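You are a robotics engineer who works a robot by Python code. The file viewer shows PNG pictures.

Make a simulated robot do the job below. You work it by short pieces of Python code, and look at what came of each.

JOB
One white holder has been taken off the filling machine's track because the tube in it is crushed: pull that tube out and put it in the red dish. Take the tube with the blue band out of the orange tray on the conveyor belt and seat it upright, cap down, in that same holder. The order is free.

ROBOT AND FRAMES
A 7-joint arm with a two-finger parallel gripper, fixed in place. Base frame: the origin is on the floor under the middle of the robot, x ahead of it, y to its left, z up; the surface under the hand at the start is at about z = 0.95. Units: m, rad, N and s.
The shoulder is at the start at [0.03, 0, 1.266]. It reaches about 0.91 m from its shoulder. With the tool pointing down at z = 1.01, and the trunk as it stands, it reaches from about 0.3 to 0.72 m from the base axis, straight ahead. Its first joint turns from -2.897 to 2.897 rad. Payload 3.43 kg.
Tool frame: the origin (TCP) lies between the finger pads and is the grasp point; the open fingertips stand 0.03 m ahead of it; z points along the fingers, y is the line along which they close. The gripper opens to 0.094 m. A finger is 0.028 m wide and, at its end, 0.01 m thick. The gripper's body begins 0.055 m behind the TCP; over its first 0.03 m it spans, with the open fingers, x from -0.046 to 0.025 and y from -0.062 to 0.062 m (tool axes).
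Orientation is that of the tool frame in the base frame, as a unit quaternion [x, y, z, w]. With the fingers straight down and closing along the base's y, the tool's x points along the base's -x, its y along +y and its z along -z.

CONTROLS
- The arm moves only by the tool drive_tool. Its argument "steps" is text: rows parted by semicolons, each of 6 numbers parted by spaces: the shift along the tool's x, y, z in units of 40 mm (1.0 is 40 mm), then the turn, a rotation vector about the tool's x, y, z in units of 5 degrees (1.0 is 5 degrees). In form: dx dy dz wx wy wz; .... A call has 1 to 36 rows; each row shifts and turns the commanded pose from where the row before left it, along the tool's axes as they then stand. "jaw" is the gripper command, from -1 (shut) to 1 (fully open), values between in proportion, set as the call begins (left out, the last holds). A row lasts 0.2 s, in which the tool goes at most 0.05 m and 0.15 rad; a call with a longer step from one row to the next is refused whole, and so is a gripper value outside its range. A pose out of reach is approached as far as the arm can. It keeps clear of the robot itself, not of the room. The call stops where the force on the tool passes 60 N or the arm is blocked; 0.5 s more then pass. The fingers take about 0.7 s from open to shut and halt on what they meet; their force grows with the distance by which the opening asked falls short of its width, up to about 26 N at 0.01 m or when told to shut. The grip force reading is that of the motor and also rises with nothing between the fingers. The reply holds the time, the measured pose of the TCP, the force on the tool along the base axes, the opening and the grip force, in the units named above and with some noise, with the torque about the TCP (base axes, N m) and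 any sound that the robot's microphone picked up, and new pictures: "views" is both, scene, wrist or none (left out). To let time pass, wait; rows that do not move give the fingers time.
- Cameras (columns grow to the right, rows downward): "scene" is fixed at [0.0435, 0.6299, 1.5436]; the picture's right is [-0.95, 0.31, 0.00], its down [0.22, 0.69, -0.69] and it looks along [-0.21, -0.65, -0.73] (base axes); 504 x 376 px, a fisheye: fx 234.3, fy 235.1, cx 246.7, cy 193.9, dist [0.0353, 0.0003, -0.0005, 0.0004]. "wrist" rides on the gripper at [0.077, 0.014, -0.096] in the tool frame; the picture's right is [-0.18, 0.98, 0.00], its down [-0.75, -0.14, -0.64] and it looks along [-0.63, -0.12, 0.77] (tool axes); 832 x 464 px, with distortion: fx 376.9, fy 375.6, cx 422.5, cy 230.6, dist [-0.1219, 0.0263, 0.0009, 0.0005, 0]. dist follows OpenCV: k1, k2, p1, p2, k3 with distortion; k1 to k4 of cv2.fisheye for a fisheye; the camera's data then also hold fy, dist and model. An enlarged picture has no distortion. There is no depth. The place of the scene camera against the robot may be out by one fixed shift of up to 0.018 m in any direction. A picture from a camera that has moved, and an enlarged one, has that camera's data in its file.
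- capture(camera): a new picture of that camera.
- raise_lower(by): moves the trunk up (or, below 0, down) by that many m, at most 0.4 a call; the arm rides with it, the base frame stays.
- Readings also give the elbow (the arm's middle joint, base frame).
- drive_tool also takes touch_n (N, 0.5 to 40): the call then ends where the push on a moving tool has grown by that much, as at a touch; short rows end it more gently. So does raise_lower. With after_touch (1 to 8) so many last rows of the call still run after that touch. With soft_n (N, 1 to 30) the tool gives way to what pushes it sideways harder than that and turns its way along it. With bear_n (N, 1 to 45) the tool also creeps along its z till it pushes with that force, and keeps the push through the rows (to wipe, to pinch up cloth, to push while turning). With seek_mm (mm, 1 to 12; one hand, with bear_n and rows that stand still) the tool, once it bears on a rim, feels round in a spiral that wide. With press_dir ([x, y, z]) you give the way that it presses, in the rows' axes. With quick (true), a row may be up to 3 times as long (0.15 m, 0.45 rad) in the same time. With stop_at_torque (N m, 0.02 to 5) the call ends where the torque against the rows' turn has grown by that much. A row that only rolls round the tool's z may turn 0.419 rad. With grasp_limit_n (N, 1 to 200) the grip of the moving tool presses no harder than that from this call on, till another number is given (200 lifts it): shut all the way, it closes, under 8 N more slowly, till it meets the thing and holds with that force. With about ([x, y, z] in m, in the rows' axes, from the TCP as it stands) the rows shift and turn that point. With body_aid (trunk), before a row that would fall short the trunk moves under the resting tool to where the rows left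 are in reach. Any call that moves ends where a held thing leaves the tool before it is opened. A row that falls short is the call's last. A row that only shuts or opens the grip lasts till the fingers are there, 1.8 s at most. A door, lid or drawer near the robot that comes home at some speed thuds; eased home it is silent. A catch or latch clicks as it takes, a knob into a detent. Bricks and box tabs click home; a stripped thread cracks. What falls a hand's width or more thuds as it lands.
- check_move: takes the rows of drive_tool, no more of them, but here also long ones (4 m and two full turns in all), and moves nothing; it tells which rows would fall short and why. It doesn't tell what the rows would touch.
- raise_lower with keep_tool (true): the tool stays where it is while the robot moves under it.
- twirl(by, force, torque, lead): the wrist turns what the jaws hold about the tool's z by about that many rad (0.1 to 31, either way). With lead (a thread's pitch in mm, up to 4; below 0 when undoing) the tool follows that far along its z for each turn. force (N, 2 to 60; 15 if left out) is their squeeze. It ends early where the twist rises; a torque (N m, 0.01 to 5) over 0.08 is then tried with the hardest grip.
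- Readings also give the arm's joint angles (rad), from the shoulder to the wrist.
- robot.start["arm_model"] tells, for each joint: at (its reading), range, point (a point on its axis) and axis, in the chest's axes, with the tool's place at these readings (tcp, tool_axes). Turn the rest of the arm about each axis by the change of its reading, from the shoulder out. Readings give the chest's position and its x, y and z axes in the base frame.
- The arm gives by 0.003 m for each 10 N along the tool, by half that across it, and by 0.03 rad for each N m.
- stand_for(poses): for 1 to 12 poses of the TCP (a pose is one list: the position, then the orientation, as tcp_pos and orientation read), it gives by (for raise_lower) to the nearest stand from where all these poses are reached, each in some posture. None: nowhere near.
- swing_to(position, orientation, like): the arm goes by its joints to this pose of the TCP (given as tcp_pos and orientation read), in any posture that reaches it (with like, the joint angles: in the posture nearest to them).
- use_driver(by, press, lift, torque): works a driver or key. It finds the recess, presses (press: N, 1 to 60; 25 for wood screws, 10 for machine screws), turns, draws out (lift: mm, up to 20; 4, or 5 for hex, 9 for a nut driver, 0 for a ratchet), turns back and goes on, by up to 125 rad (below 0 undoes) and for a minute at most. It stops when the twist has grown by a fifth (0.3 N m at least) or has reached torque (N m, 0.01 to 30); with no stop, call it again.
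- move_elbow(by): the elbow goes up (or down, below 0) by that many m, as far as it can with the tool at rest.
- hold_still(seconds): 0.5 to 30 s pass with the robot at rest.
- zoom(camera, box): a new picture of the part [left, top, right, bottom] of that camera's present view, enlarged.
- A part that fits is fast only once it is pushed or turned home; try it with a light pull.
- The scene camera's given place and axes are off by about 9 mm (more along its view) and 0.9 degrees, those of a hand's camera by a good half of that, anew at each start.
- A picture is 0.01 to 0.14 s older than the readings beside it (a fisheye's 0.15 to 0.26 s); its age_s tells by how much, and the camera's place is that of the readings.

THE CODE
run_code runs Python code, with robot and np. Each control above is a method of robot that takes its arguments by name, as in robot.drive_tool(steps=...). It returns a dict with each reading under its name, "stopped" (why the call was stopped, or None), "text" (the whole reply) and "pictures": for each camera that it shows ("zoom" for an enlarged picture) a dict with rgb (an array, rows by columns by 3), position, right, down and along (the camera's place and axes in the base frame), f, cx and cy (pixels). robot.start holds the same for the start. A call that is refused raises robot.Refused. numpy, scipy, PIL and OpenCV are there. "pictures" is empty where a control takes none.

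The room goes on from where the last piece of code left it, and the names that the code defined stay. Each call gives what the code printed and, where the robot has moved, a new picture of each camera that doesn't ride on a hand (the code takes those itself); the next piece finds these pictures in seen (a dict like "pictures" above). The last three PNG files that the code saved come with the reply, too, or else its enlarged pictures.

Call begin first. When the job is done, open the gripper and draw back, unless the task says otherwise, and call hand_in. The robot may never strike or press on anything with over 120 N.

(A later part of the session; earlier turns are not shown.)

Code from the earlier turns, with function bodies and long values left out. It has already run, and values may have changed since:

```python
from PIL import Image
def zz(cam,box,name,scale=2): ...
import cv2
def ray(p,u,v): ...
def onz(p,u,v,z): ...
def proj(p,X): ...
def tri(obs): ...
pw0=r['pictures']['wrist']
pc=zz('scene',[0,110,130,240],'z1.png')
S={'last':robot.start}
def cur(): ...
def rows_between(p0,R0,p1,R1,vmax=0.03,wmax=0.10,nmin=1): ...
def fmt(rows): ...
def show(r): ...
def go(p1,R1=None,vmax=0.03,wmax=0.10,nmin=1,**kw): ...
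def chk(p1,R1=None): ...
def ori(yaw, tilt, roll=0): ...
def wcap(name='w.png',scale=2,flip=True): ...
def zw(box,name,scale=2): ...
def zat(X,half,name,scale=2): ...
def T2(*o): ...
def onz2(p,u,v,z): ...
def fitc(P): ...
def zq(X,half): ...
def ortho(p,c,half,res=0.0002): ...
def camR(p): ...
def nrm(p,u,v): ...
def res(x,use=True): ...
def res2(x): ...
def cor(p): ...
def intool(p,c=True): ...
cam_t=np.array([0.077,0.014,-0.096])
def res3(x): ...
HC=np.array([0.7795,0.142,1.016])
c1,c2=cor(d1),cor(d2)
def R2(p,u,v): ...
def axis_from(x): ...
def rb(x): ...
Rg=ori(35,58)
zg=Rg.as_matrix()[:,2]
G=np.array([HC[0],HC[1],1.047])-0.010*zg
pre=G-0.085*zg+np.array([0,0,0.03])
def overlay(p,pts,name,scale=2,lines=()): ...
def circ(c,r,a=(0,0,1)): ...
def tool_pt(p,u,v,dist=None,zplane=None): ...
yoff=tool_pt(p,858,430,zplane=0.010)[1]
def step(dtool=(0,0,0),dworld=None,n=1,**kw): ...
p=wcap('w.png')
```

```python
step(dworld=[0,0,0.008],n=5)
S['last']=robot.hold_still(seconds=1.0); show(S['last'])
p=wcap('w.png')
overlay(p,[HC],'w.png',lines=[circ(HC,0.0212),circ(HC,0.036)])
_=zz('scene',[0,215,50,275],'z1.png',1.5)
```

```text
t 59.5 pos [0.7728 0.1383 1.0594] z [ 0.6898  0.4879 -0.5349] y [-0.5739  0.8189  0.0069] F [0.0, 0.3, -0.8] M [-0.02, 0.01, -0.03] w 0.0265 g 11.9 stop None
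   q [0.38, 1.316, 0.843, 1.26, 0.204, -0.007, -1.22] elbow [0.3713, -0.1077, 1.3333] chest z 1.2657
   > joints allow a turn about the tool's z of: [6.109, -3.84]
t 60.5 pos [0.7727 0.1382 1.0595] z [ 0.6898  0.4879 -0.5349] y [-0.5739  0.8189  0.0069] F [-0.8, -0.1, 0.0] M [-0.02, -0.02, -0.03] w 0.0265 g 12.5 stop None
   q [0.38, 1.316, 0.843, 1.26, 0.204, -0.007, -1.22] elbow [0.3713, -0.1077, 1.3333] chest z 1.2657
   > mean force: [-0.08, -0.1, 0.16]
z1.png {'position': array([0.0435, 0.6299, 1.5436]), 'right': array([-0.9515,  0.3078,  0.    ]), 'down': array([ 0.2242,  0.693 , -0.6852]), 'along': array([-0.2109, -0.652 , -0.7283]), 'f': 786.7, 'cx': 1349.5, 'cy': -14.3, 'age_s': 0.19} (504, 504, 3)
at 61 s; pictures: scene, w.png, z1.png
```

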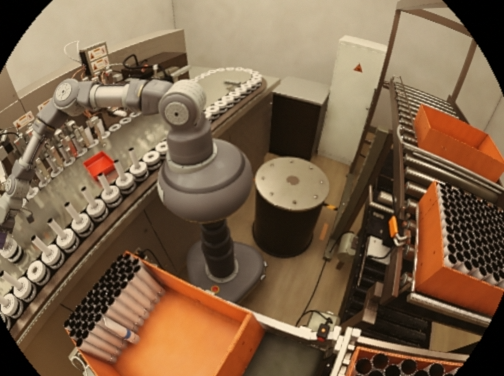

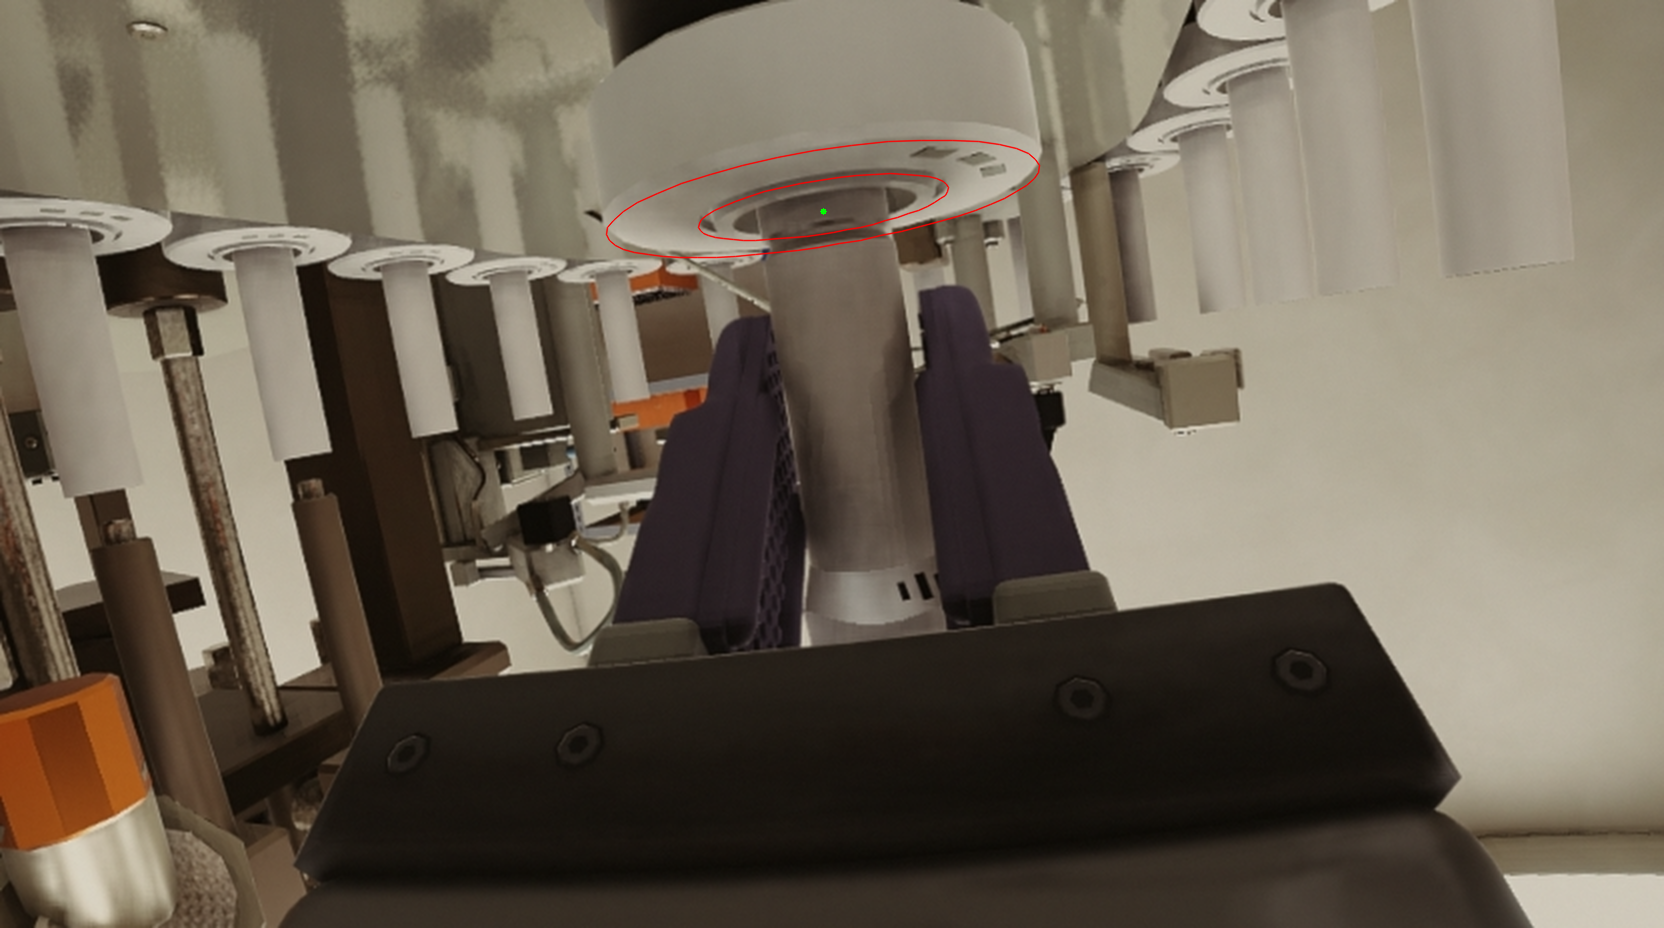

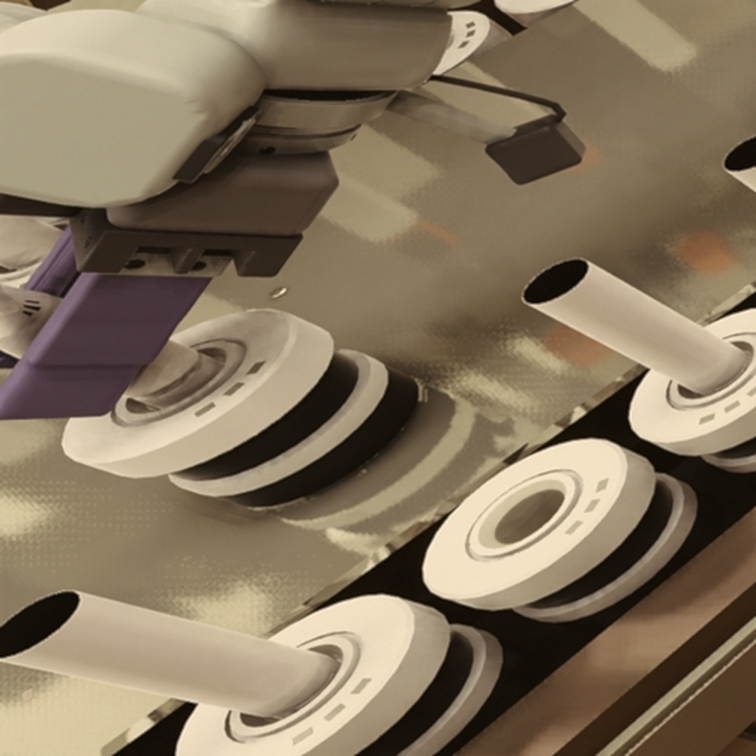

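```python
step(dworld=[0,0,0.026],n=10)
p=wcap('w.png')
overlay(p,[HC],'w.png',lines=[circ(HC,0.0212),circ(HC,0.036)])
cz=zw([320,0,520,180],'z1.png')
```

```text
t 62.9 pos [0.771  0.1379 1.086 ] z [ 0.6898  0.4879 -0.5349] y [-0.5739  0.8189  0.0069] F [0.3, -0.8, 0.0] M [-0.01, 0.02, -0.01] w 0.0265 g 12.4 stop None
   q [0.377, 1.251, 0.822, 1.285, 0.225, 0.01, -1.189] elbow [0.3727, -0.1037, 1.3555] chest z 1.2657
   > joints allow a turn about the tool's z of: [6.283, -4.887]
z1.png (461, 832, 3) 892.8 422.6 581.3 [0.6647 0.0804 1.0721]
at 63 s; pictures: scene, w.png, z1.png
```

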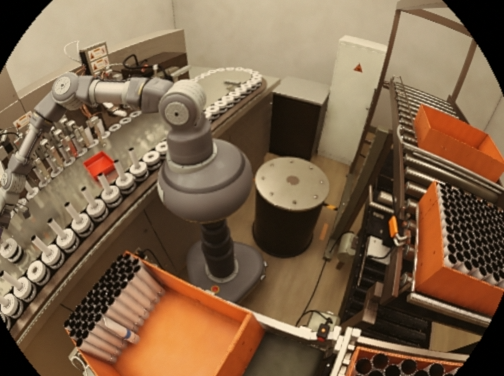

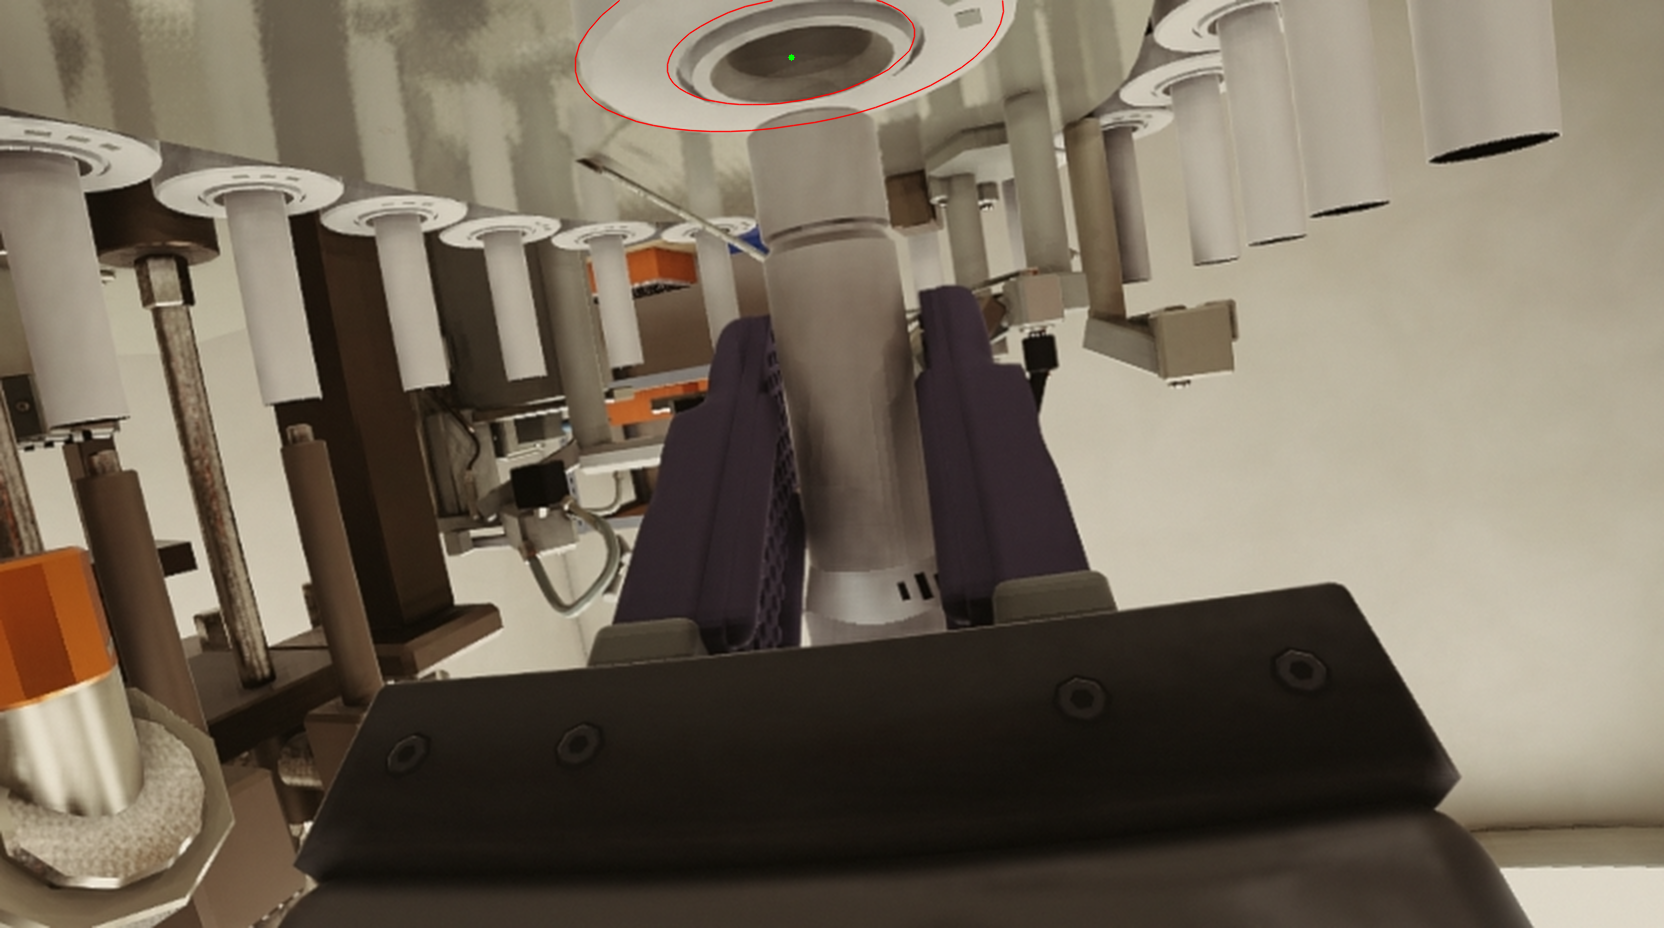

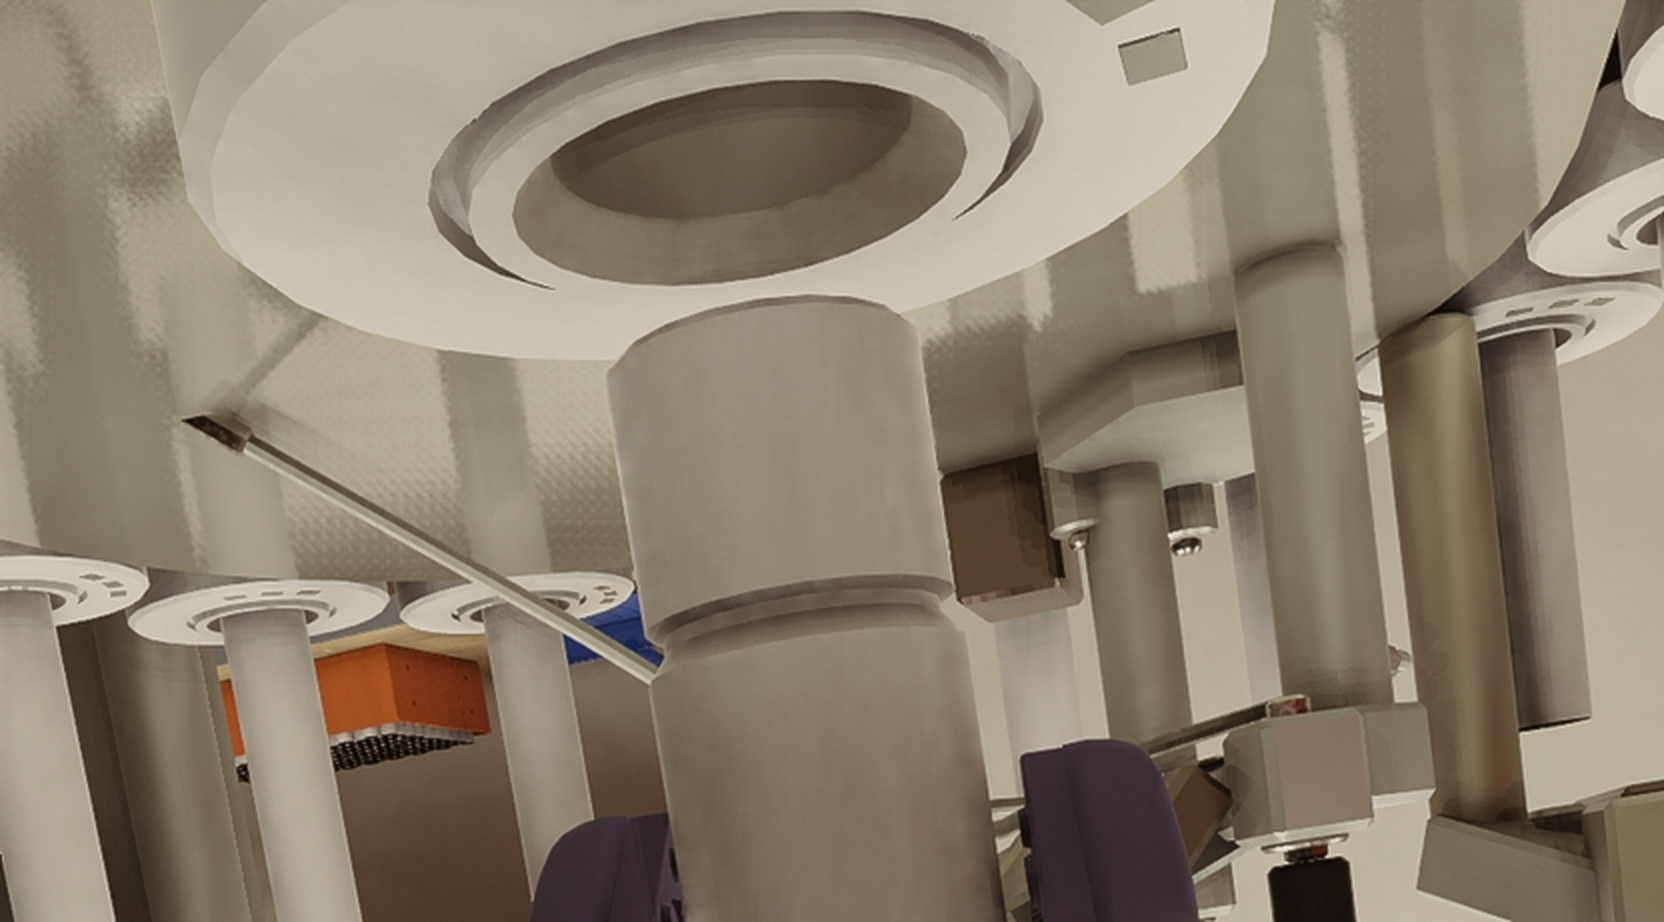

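```python
o,d=R2(intool(cz),765,345); print('cap end (tool, y=0)',o+d*((0.0005-o[1])/d[1]))
go([0.76,0.13,1.16],Rg,vmax=0.015)
go([0.62,0.03,1.21],ori(15,25),vmax=0.02,wmax=0.07)
go([0.46,-0.15,1.21],ori(-30,0),vmax=0.02,wmax=0.07)
sc=zz('scene',[30,40,170,200],'z1.png',2)
p=wcap('w.png')
```

```text
cap end (tool, y=0) [0.0459 0.0005 0.0309]
t 64.7 pos [0.7608 0.1292 1.1587] z [ 0.6959  0.4853 -0.5293] y [-0.5729  0.8196 -0.0017] F [-0.6, 0.4, -0.9] M [-0.03, -0.01, 0.02] w 0.0265 g 12.2 stop None
   q [0.4, 1.07, 0.798, 1.377, 0.265, 0.052, -1.114] elbow [0.3458, -0.1047, 1.4172] chest z 1.2657
   > joints allow a turn about the tool's z of: [5.061, -3.316]
t 67.4 pos [0.6188 0.0306 1.2089] z [ 0.4118  0.1039 -0.9053] y [-0.2514  0.9679 -0.0032] F [1.4, 0.0, -0.8] M [-0.01, 0.02, -0.06] w 0.0265 g 12.5 stop None
   q [-0.119, 0.515, -0.134, 1.693, 0.333, 0.532, -0.494] elbow [0.2405, 0.0211, 1.5647] chest z 1.2656
   > joints allow a turn about the tool's z of: [4.014, -3.491]
t 70.5 pos [ 0.4634 -0.1501  1.2124] z [ 0.0044  0.0009 -1.    ] y [0.4914 0.8709 0.003 ] F [-1.1, -0.1, -0.9] M [-0.02, -0.02, 0.02] w 0.0265 g 12.3 stop None
   q [-0.042, 0.408, -0.469, 1.85, 0.227, 0.934, -0.016] elbow [0.2059, -0.012, 1.5844] chest z 1.2656
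   > joints allow a turn about the tool's z of: [3.665, -4.014]
z1.png {'position': array([0.0435, 0.6299, 1.5436]), 'right': array([-0.9515,  0.3078,  0.    ]), 'down': array([ 0.2242,  0.693 , -0.6852]), 'along': array([-0.2109, -0.652 , -0.7283]), 'f': 414.5, 'cx': 644.1, 'cy': 472.5, 'age_s': 0.198} (504, 504, 3)
at 71 s; pictures: scene, z1.png, w.png
```

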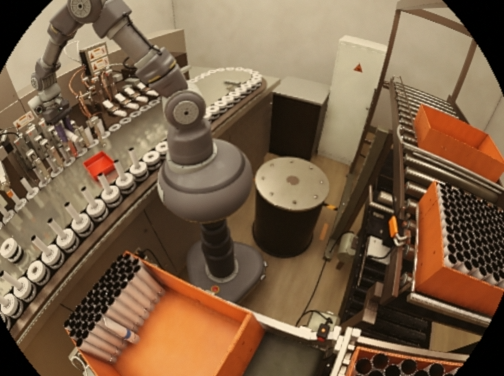

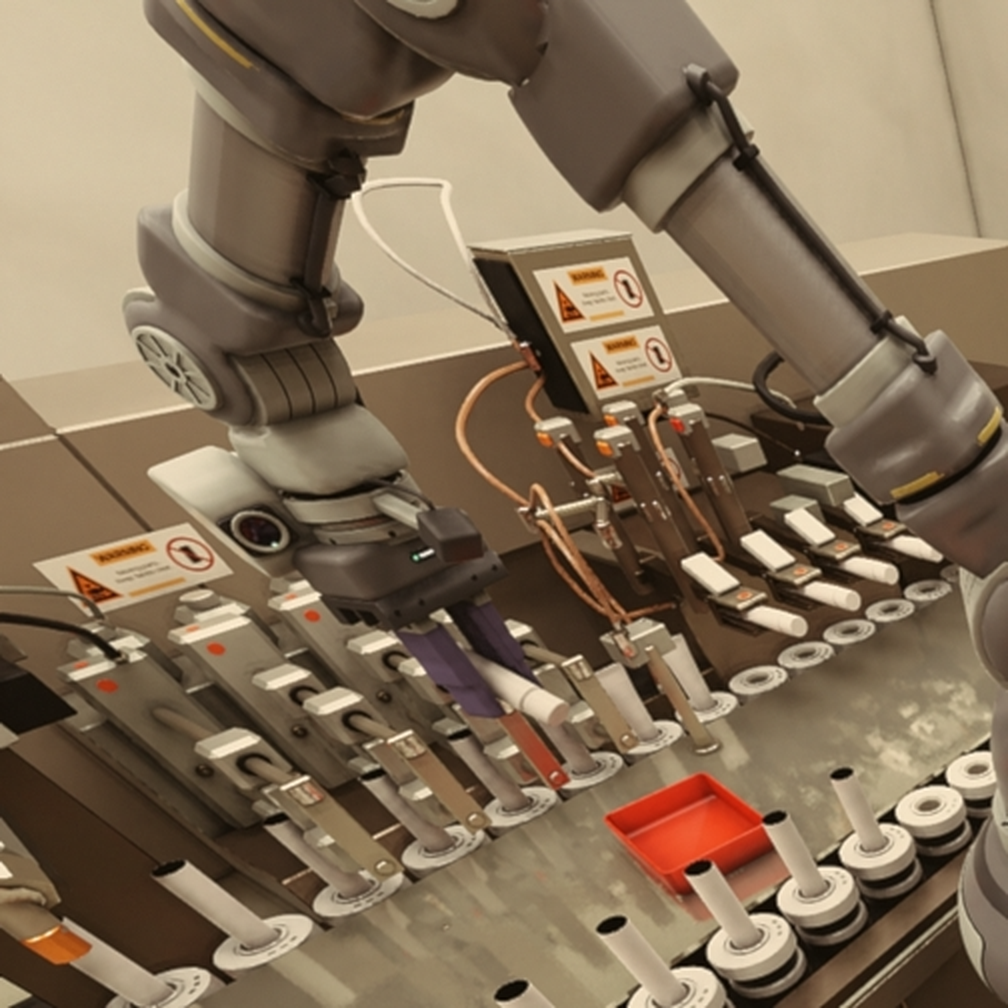

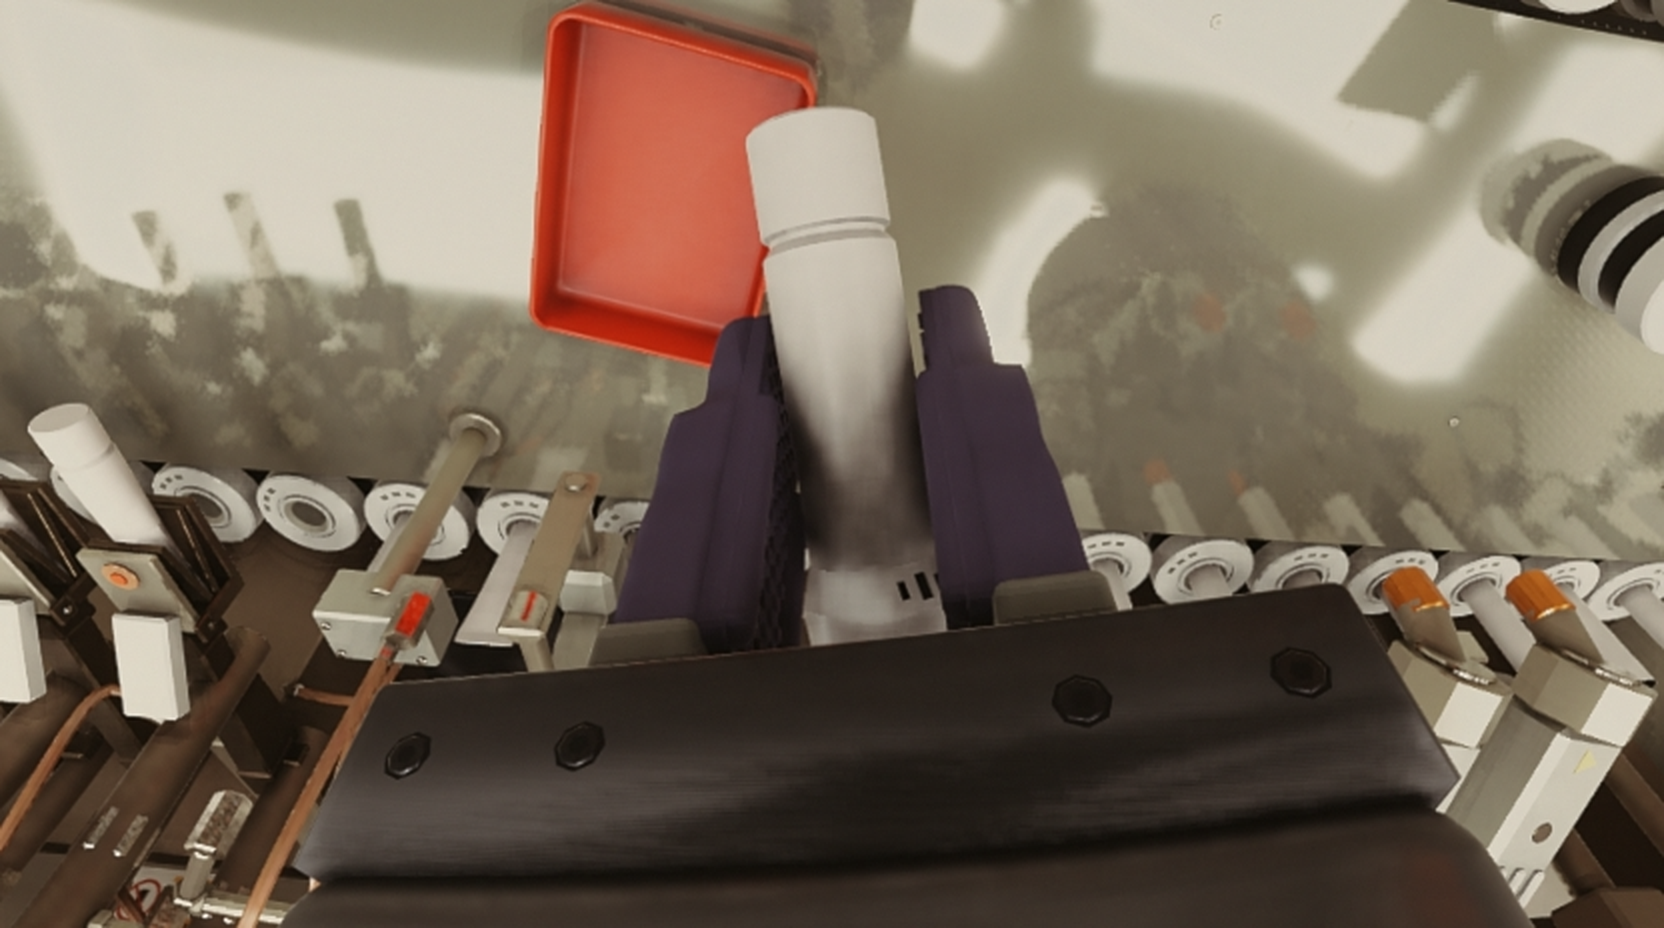

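```python
P0,R0=cur()
for name,uv in [('bulge tip',(148,472)),('bulge top',(215,448)),('button',(258,531)),('bulge low',(270,578)),('cam',(450,535)),('cam low',(445,563)),('fingertip',(490,715))]:
    o,d=R2(sc,*uv); o=R0.inv().apply(o-P0); d=R0.inv().apply(d)
    print(name,[o+d*((y-o[1])/d[1]) for y in (0.0,0.02,0.05)])
print('lever0 top',T2((cor(p),525,612),(sc,574,666)),'tip',T2((cor(p),575,485),(sc,627,741)))
print('box',T2((cor(p),385,620),(sc,635,635)),'post base',T2((cor(p),474,434),(sc,706,746)))
print('lever1 top',T2((cor(pw0),1663-1475,927-520),(pc,655,380)))
print('lever1 block',T2((cor(pw0),1663-1505,927-345),(pc,582,335)))
```

```text
bulge tip [array([-0.174 ,  0.    , -0.1324]), array([-0.1351,  0.02  , -0.1408]), array([-0.0767,  0.05  , -0.1535])]
bulge top [array([-0.0916,  0.    , -0.1525]), array([-0.0562,  0.02  , -0.1601]), array([-0.0031,  0.05  , -0.1714])]
button [array([-0.1173,  0.    , -0.0969]), array([-0.0808,  0.02  , -0.1068]), array([-0.026 ,  0.05  , -0.1217])]
bulge low [array([-0.1465,  0.    , -0.0602]), array([-0.1087,  0.02  , -0.0717]), array([-0.0521,  0.05  , -0.0889])]
cam [array([ 0.0585,  0.    , -0.1077]), array([ 0.0876,  0.02  , -0.1172]), array([ 0.1313,  0.05  , -0.1314])]
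cam low [array([ 0.0362,  0.    , -0.0868]), array([ 0.0663,  0.02  , -0.0972]), array([ 0.1113,  0.05  , -0.1127])]
fingertip [array([-0.0332,  0.    ,  0.0441]), array([-0.0002,  0.02  ,  0.0282]), array([0.0492, 0.05  , 0.0044])]
lever0 top (array([ 0.4994, -0.3513,  1.1194]), [0.0008, 0.0008]) tip (array([ 0.5081, -0.3742,  1.0178]), [0.001, 0.001])
box (array([ 0.4676, -0.4355,  1.1048]), [0.0044, 0.0044]) post base (array([ 0.4646, -0.447 ,  0.9569]), [0.0009, 0.0009])
lever1 top (array([ 0.5672, -0.3151,  1.1027]), [0.0004, 0.0004])
lever1 block (array([ 0.6426, -0.3921,  1.1207]), [0.0033, 0.0033])
at 71 s; pictures: none, as the robot has not moved
```

```python
def ortho_r(p,c,yaw,hx,hy,res):
    e1=np.array([np.cos(np.radians(yaw)),np.sin(np.radians(yaw)),0]);e2=np.array([-e1[1],e1[0],0])
    xs=np.arange(-hx,hx,res)+res/2;ys=-(np.arange(-hy,hy,res)+res/2)
    X,Y=np.meshgrid(xs,ys);P=np.array(c)+X.reshape(-1,1)*e1+Y.reshape(-1,1)*e2
    uv=proj(p,P).reshape(*X.shape,2).astype(np.float32)
    im=cv2.remap(p['rgb'],uv[...,0],uv[...,1],cv2.INTER_CUBIC).copy()
    for g in np.arange(-0.08,0.081,0.02):
        u=int(round((g+hx)/res));v=int(round((hy-g)/res))
        cv2.line(im,(u,0),(u,im.shape[0]),(0,255,255) if abs(g)<1e-6 else (90,200,90),1)
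        cv2.line(im,(0,v),(im.shape[1],v),(0,255,255) if abs(g)<1e-6 else (90,200,90),1)
    return im
DC=np.array([0.4455,-0.2445]); pd3=cor(p)
Image.fromarray(np.vstack([np.hstack([ortho_r(c,[*DC,z],123.3,0.09,0.07,0.00035) for c in (c1,c2,pd3)]) for z in (0.986,0.954)])).save('o.png')
Rd=ori(123.3,-14)
chk([0.46,-0.15,1.21],ori(123.3,0))
```

```text
every row is in reach
at 71 s; pictures: scene, o.png
```

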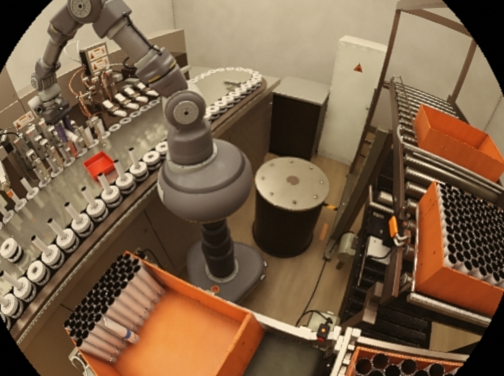

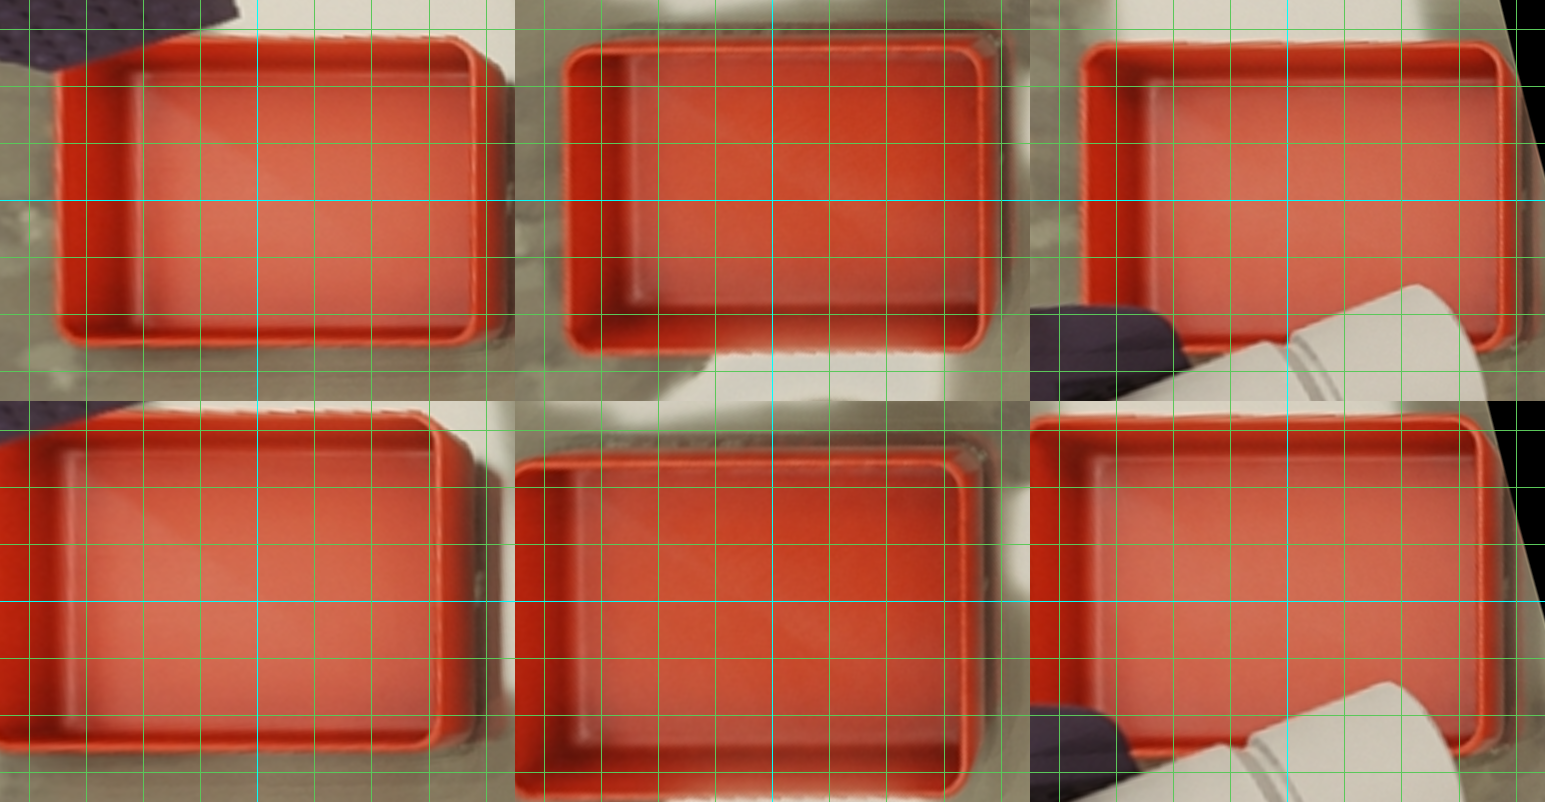

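```python
go([0.47,-0.13,1.21],ori(45,0),wmax=0.11)
go([0.46,-0.17,1.21],ori(123.3,0),wmax=0.11)
fd=np.array([np.cos(np.radians(123.3)),np.sin(np.radians(123.3)),0])
axp=np.array([-0.0015,0,0.010]); capt=np.array([0.0443,0,0.0386])
AP=np.array([*DC,0.954+0.029])+fd*(-0.005)
TD=AP-Rd.apply(axp); print('TD',TD,'cap',TD+Rd.apply(capt),'cam',TD+Rd.apply(cam_t))
go(TD+[0,0,0.19],Rd,vmax=0.02,wmax=0.06)
chk(TD,Rd)
p=wcap('w.png'); sc=zz('scene',[30,60,160,200],'z1.png',2)
```

```text
t 73.4 pos [ 0.4691 -0.1306  1.2087] z [-0.0063 -0.0004 -1.    ] y [-0.703   0.7112  0.0041] F [0.6, -0.2, -0.1] M [0.02, -0.04, 0.01] w 0.0265 g 13.1 stop None
   q [0.145, 0.384, -0.176, 1.852, 0.08, 0.916, -1.138] elbow [0.1988, -0.028, 1.5903] chest z 1.2656
   > joints allow a turn about the tool's z of: [5.061, -2.793]
t 76.6 pos [ 0.4594 -0.1702  1.2109] z [-0.0034  0.0064 -1.    ] y [-0.836  -0.5488 -0.0007] F [-0.1, 0.7, 0.4] M [0.0, 0.02, 0.0] w 0.0265 g 12.4 stop None
   q [0.428, 0.391, 0.059, 1.829, -0.023, 0.927, -2.51] elbow [0.1874, -0.0712, 1.5888] chest z 1.2656
   > joints allow a turn about the tool's z of: [6.283, -1.396]
TD [ 0.4477 -0.2479  0.9931] cap [ 0.4764 -0.2916  0.9663] cam [ 0.4643 -0.2986  1.1048]
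t 78.1 pos [ 0.4491 -0.2485  1.1815] z [ 0.1335 -0.2003 -0.9706] y [-0.8342 -0.5515 -0.0009] F [-0.2, 0.2, -1.0] M [0.0, 0.01, 0.0] w 0.0265 g 12.7 stop None
   q [0.459, 0.394, -0.031, 1.944, -0.185, 0.593, -2.501] elbow [0.1874, -0.0833, 1.5898] chest z 1.2656
   > joints allow a turn about the tool's z of: [6.283, -1.222]
every row is in reach
z1.png {'position': array([0.0435, 0.6299, 1.5436]), 'right': array([-0.9515,  0.3078,  0.    ]), 'down': array([ 0.2242,  0.693 , -0.6852]), 'along': array([-0.2109, -0.652 , -0.7283]), 'f': 465.4, 'cx': 683.4, 'cy': 454.0, 'age_s': 0.196} (504, 504, 3)
at 78 s; pictures: scene, w.png, z1.png
```

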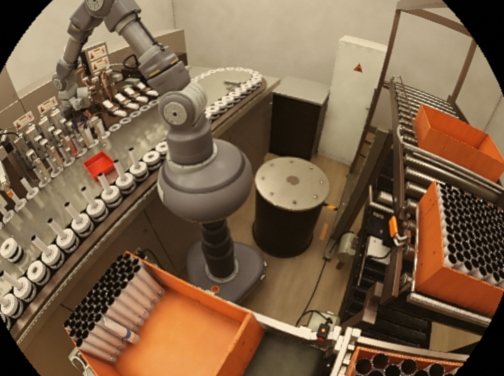

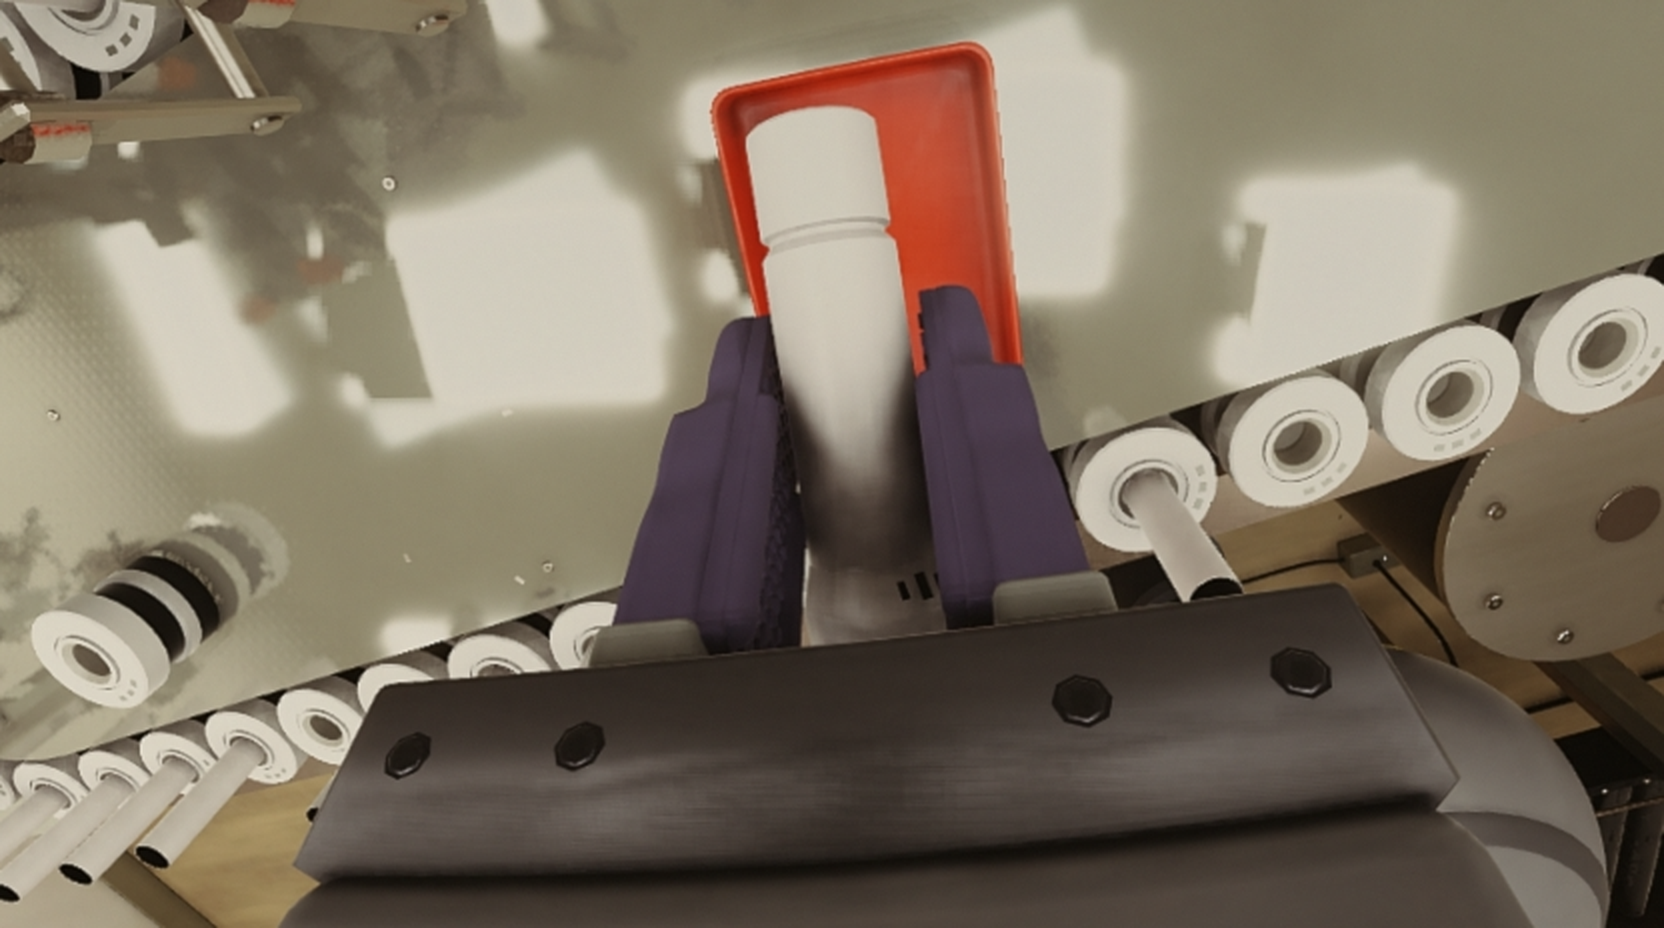

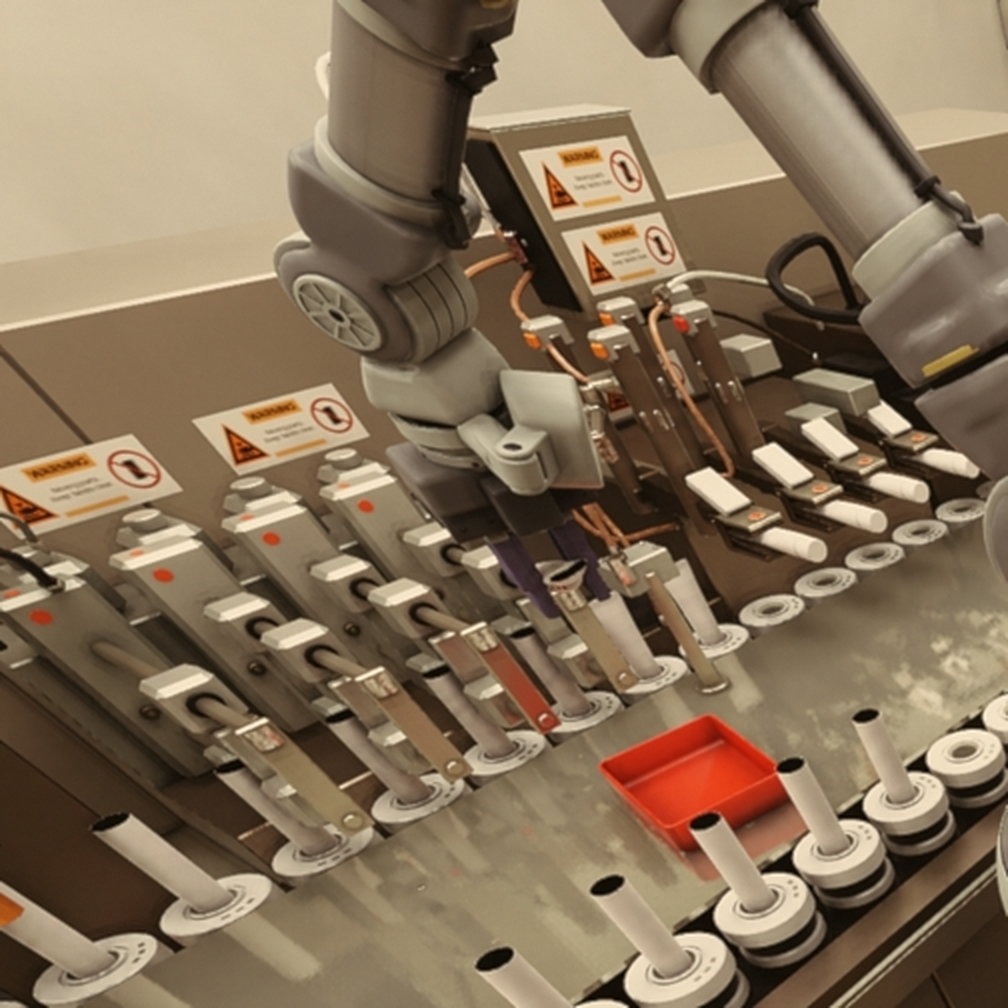

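```python
P0,R0=cur()
for name,uv in [('low r',(598,487)),('low l',(533,493)),('up l',(502,371)),('up r',(578,378)),('tube top',(567,572))]:
    o,d=R2(sc,*uv); o=R0.inv().apply(o-P0); d=R0.inv().apply(d)
    print(name,[o+d*((x-o[0])/d[0]) for x in (-0.05,-0.10,-0.14)])
go(TD+[0,0,0.09],Rd,vmax=0.01,touch_n=4)
if not S['last']['stopped']: go(TD+[0,0,0.04],Rd,vmax=0.005,touch_n=3)
p=wcap('w.png'); sc2=zz('scene',[55,110,145,200],'z1.png',2)
```

```text
low r [array([-0.05  ,  0.0463, -0.0869]), array([-0.1   ,  0.0341, -0.1182]), array([-0.14  ,  0.0244, -0.1432])]
low l [array([-0.05  ,  0.0069, -0.0962]), array([-0.1   , -0.0028, -0.1268]), array([-0.14  , -0.0105, -0.1514])]
up l [array([-0.05  ,  0.0274, -0.1761]), array([-0.1   ,  0.0164, -0.2017]), array([-0.14  ,  0.0076, -0.2222])]
up r [array([-0.05  ,  0.0668, -0.1614]), array([-0.1   ,  0.0534, -0.1879]), array([-0.14  ,  0.0426, -0.2092])]
tube top [array([-0.05  , -0.0003, -0.0329]), array([-0.1   , -0.0095, -0.0675]), array([-0.14  , -0.0169, -0.0953])]
t 82.6 pos [ 0.4468 -0.2472  1.0828] z [ 0.1396 -0.2013 -0.9695] y [-0.8339 -0.5519 -0.0055] F [-0.6, 0.0, 0.2] M [0.01, -0.02, -0.02] w 0.0265 g 12.4 stop None
   q [0.435, 0.581, -0.065, 2.011, -0.239, 0.339, -2.424] elbow [0.237, -0.1029, 1.5495] chest z 1.2656
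   > joints allow a turn about the tool's z of: [6.283, -1.396]
t 85.1 pos [ 0.4484 -0.2488  1.0354] z [ 0.1299 -0.2058 -0.9699] y [-0.8379 -0.5458  0.0035] F [0.7, -0.7, 0.0] M [0.02, 0.0, -0.02] w 0.0265 g 12.2 stop None
   q [0.407, 0.703, -0.098, 1.993, -0.26, 0.241, -2.379] elbow [0.2713, -0.1093, 1.5195] chest z 1.2656
   > joints allow a turn about the tool's z of: [6.283, -1.396]
z1.png {'position': array([0.0435, 0.6299, 1.5436]), 'right': array([-0.9515,  0.3078,  0.    ]), 'down': array([ 0.2242,  0.693 , -0.6852]), 'along': array([-0.2109, -0.652 , -0.7283]), 'f': 806.2, 'cx': 874.7, 'cy': 429.5, 'age_s': 0.212} (504, 504, 3)
at 85 s; pictures: scene, w.png, z1.png
```

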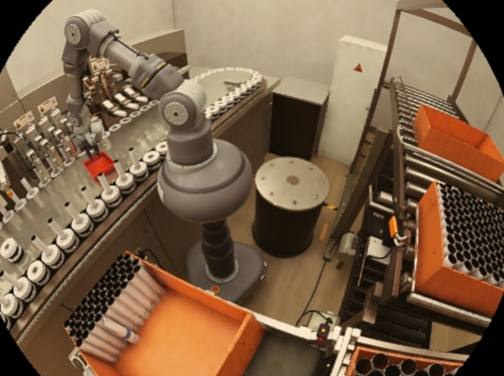

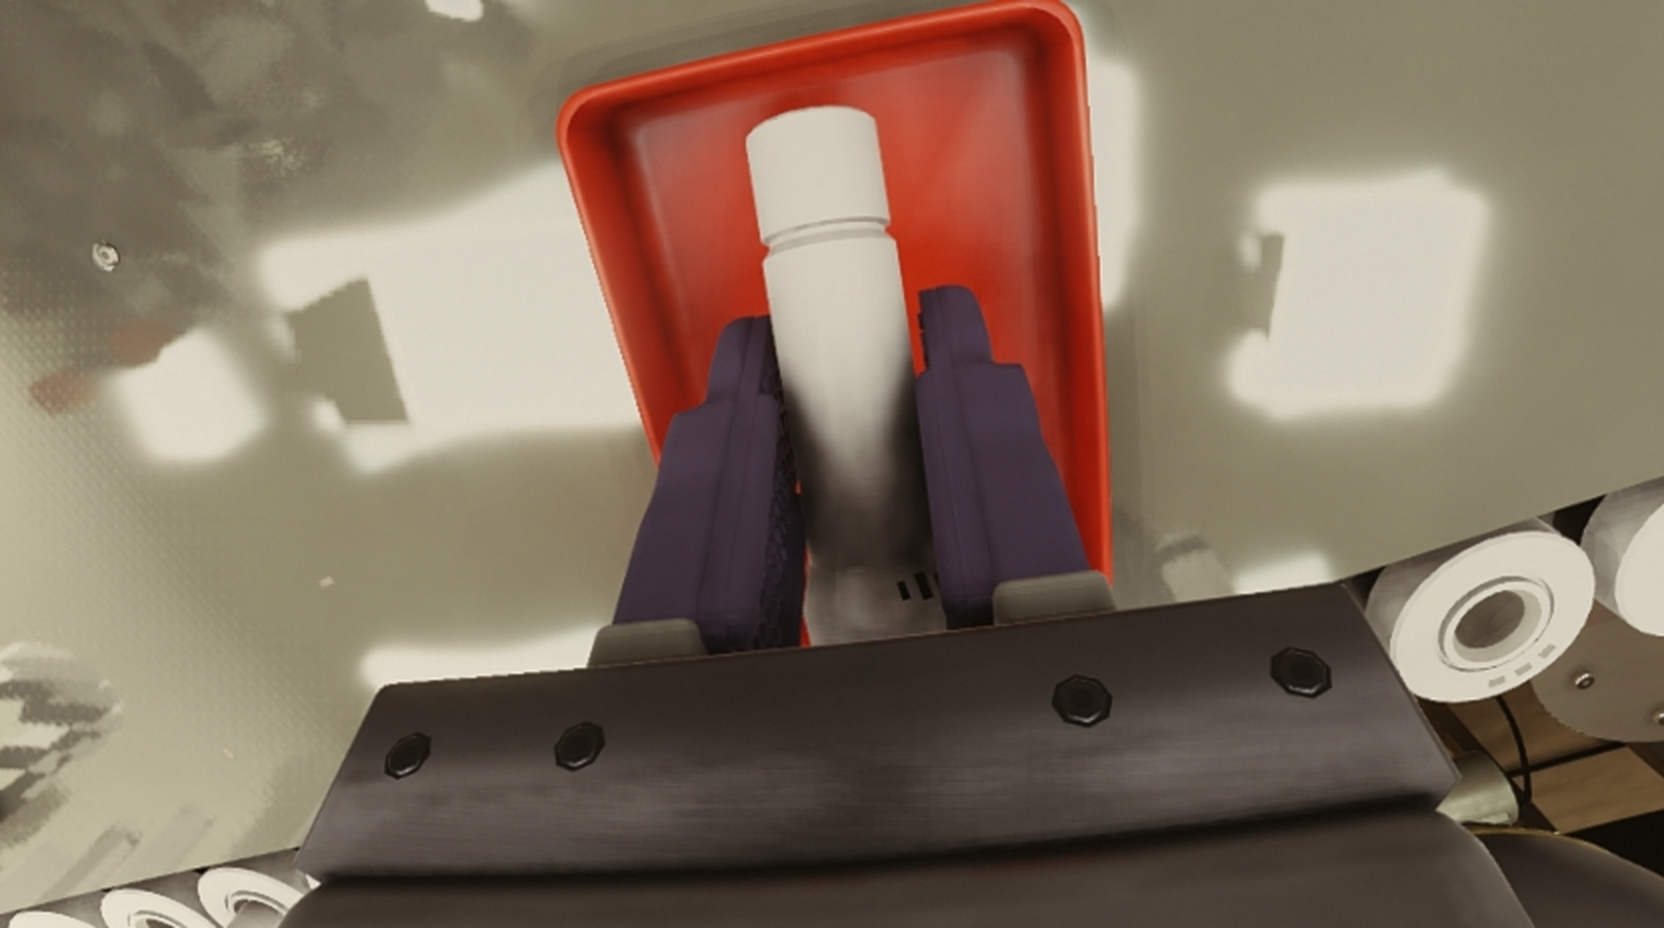

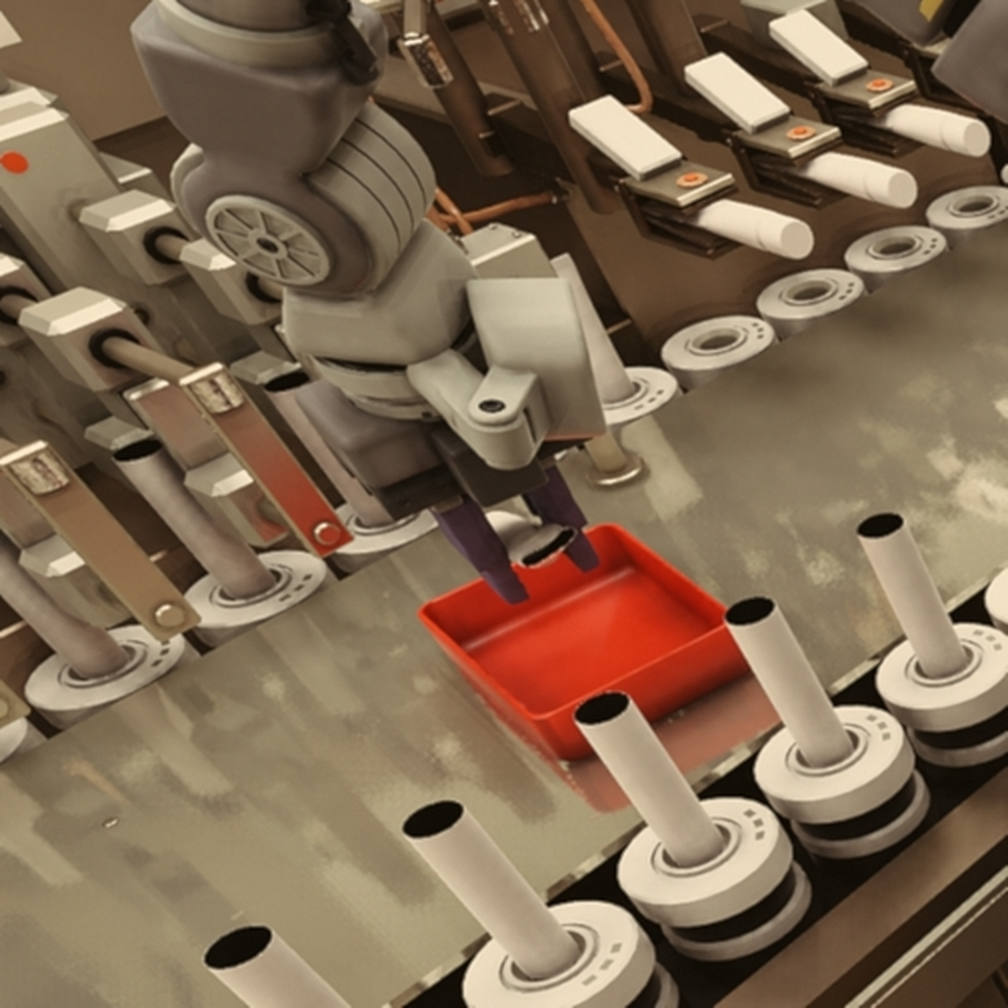

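```python
go(TD+[0,0,0.012],Rd,vmax=0.004,touch_n=2.5)
if not S['last']['stopped']: go(TD,Rd,vmax=0.002,touch_n=2.0)
S['last']=robot.hold_still(seconds=1.0); show(S['last'])
p=wcap('w.png'); sc2=zz('scene',[70,130,130,190],'z1.png',1.5)
```

```text
t 87.2 pos [ 0.4466 -0.2475  1.0038] z [ 0.1299 -0.2058 -0.9699] y [-0.8379 -0.5458  0.0035] F [-1.1, 0.1, 0.3] M [0.01, 0.0, -0.02] w 0.0265 g 12.3 stop None
   q [0.391, 0.777, -0.115, 1.99, -0.271, 0.173, -2.353] elbow [0.2905, -0.1122, 1.4992] chest z 1.2656
   > joints allow a turn about the tool's z of: [6.283, -1.396]
t 89.0 pos [ 0.4474 -0.2472  0.9929] z [ 0.1357 -0.1966 -0.9711] y [-0.8325 -0.5541 -0.0041] F [-0.1, -1.2, -0.1] M [0.01, -0.04, 0.01] w 0.0265 g 12.4 stop None
   q [0.407, 0.801, -0.101, 1.979, -0.276, 0.157, -2.358] elbow [0.2918, -0.1181, 1.4937] chest z 1.2656
   > joints allow a turn about the tool's z of: [6.283, -1.571]
t 90.0 pos [ 0.4479 -0.2472  0.9928] z [ 0.1339 -0.1957 -0.9715] y [-0.8325 -0.554  -0.0032] F [-0.1, -0.4, -1.1] M [-0.02, 0.04, -0.01] w 0.0265 g 12.1 stop None
   q [0.407, 0.803, -0.101, 1.976, -0.276, 0.159, -2.358] elbow [0.2918, -0.1181, 1.4937] chest z 1.2656
   > mean force: [-0.04, -0.07, -0.04]
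z1.png {'position': array([0.0435, 0.6299, 1.5436]), 'right': array([-0.9515,  0.3078,  0.    ]), 'down': array([ 0.2242,  0.693 , -0.6852]), 'along': array([-0.2109, -0.652 , -0.7283]), 'f': 1256.8, 'cx': 1180.3, 'cy': 475.5, 'age_s': 0.183} (504, 504, 3)
at 90 s; pictures: scene, w.png, z1.png
```

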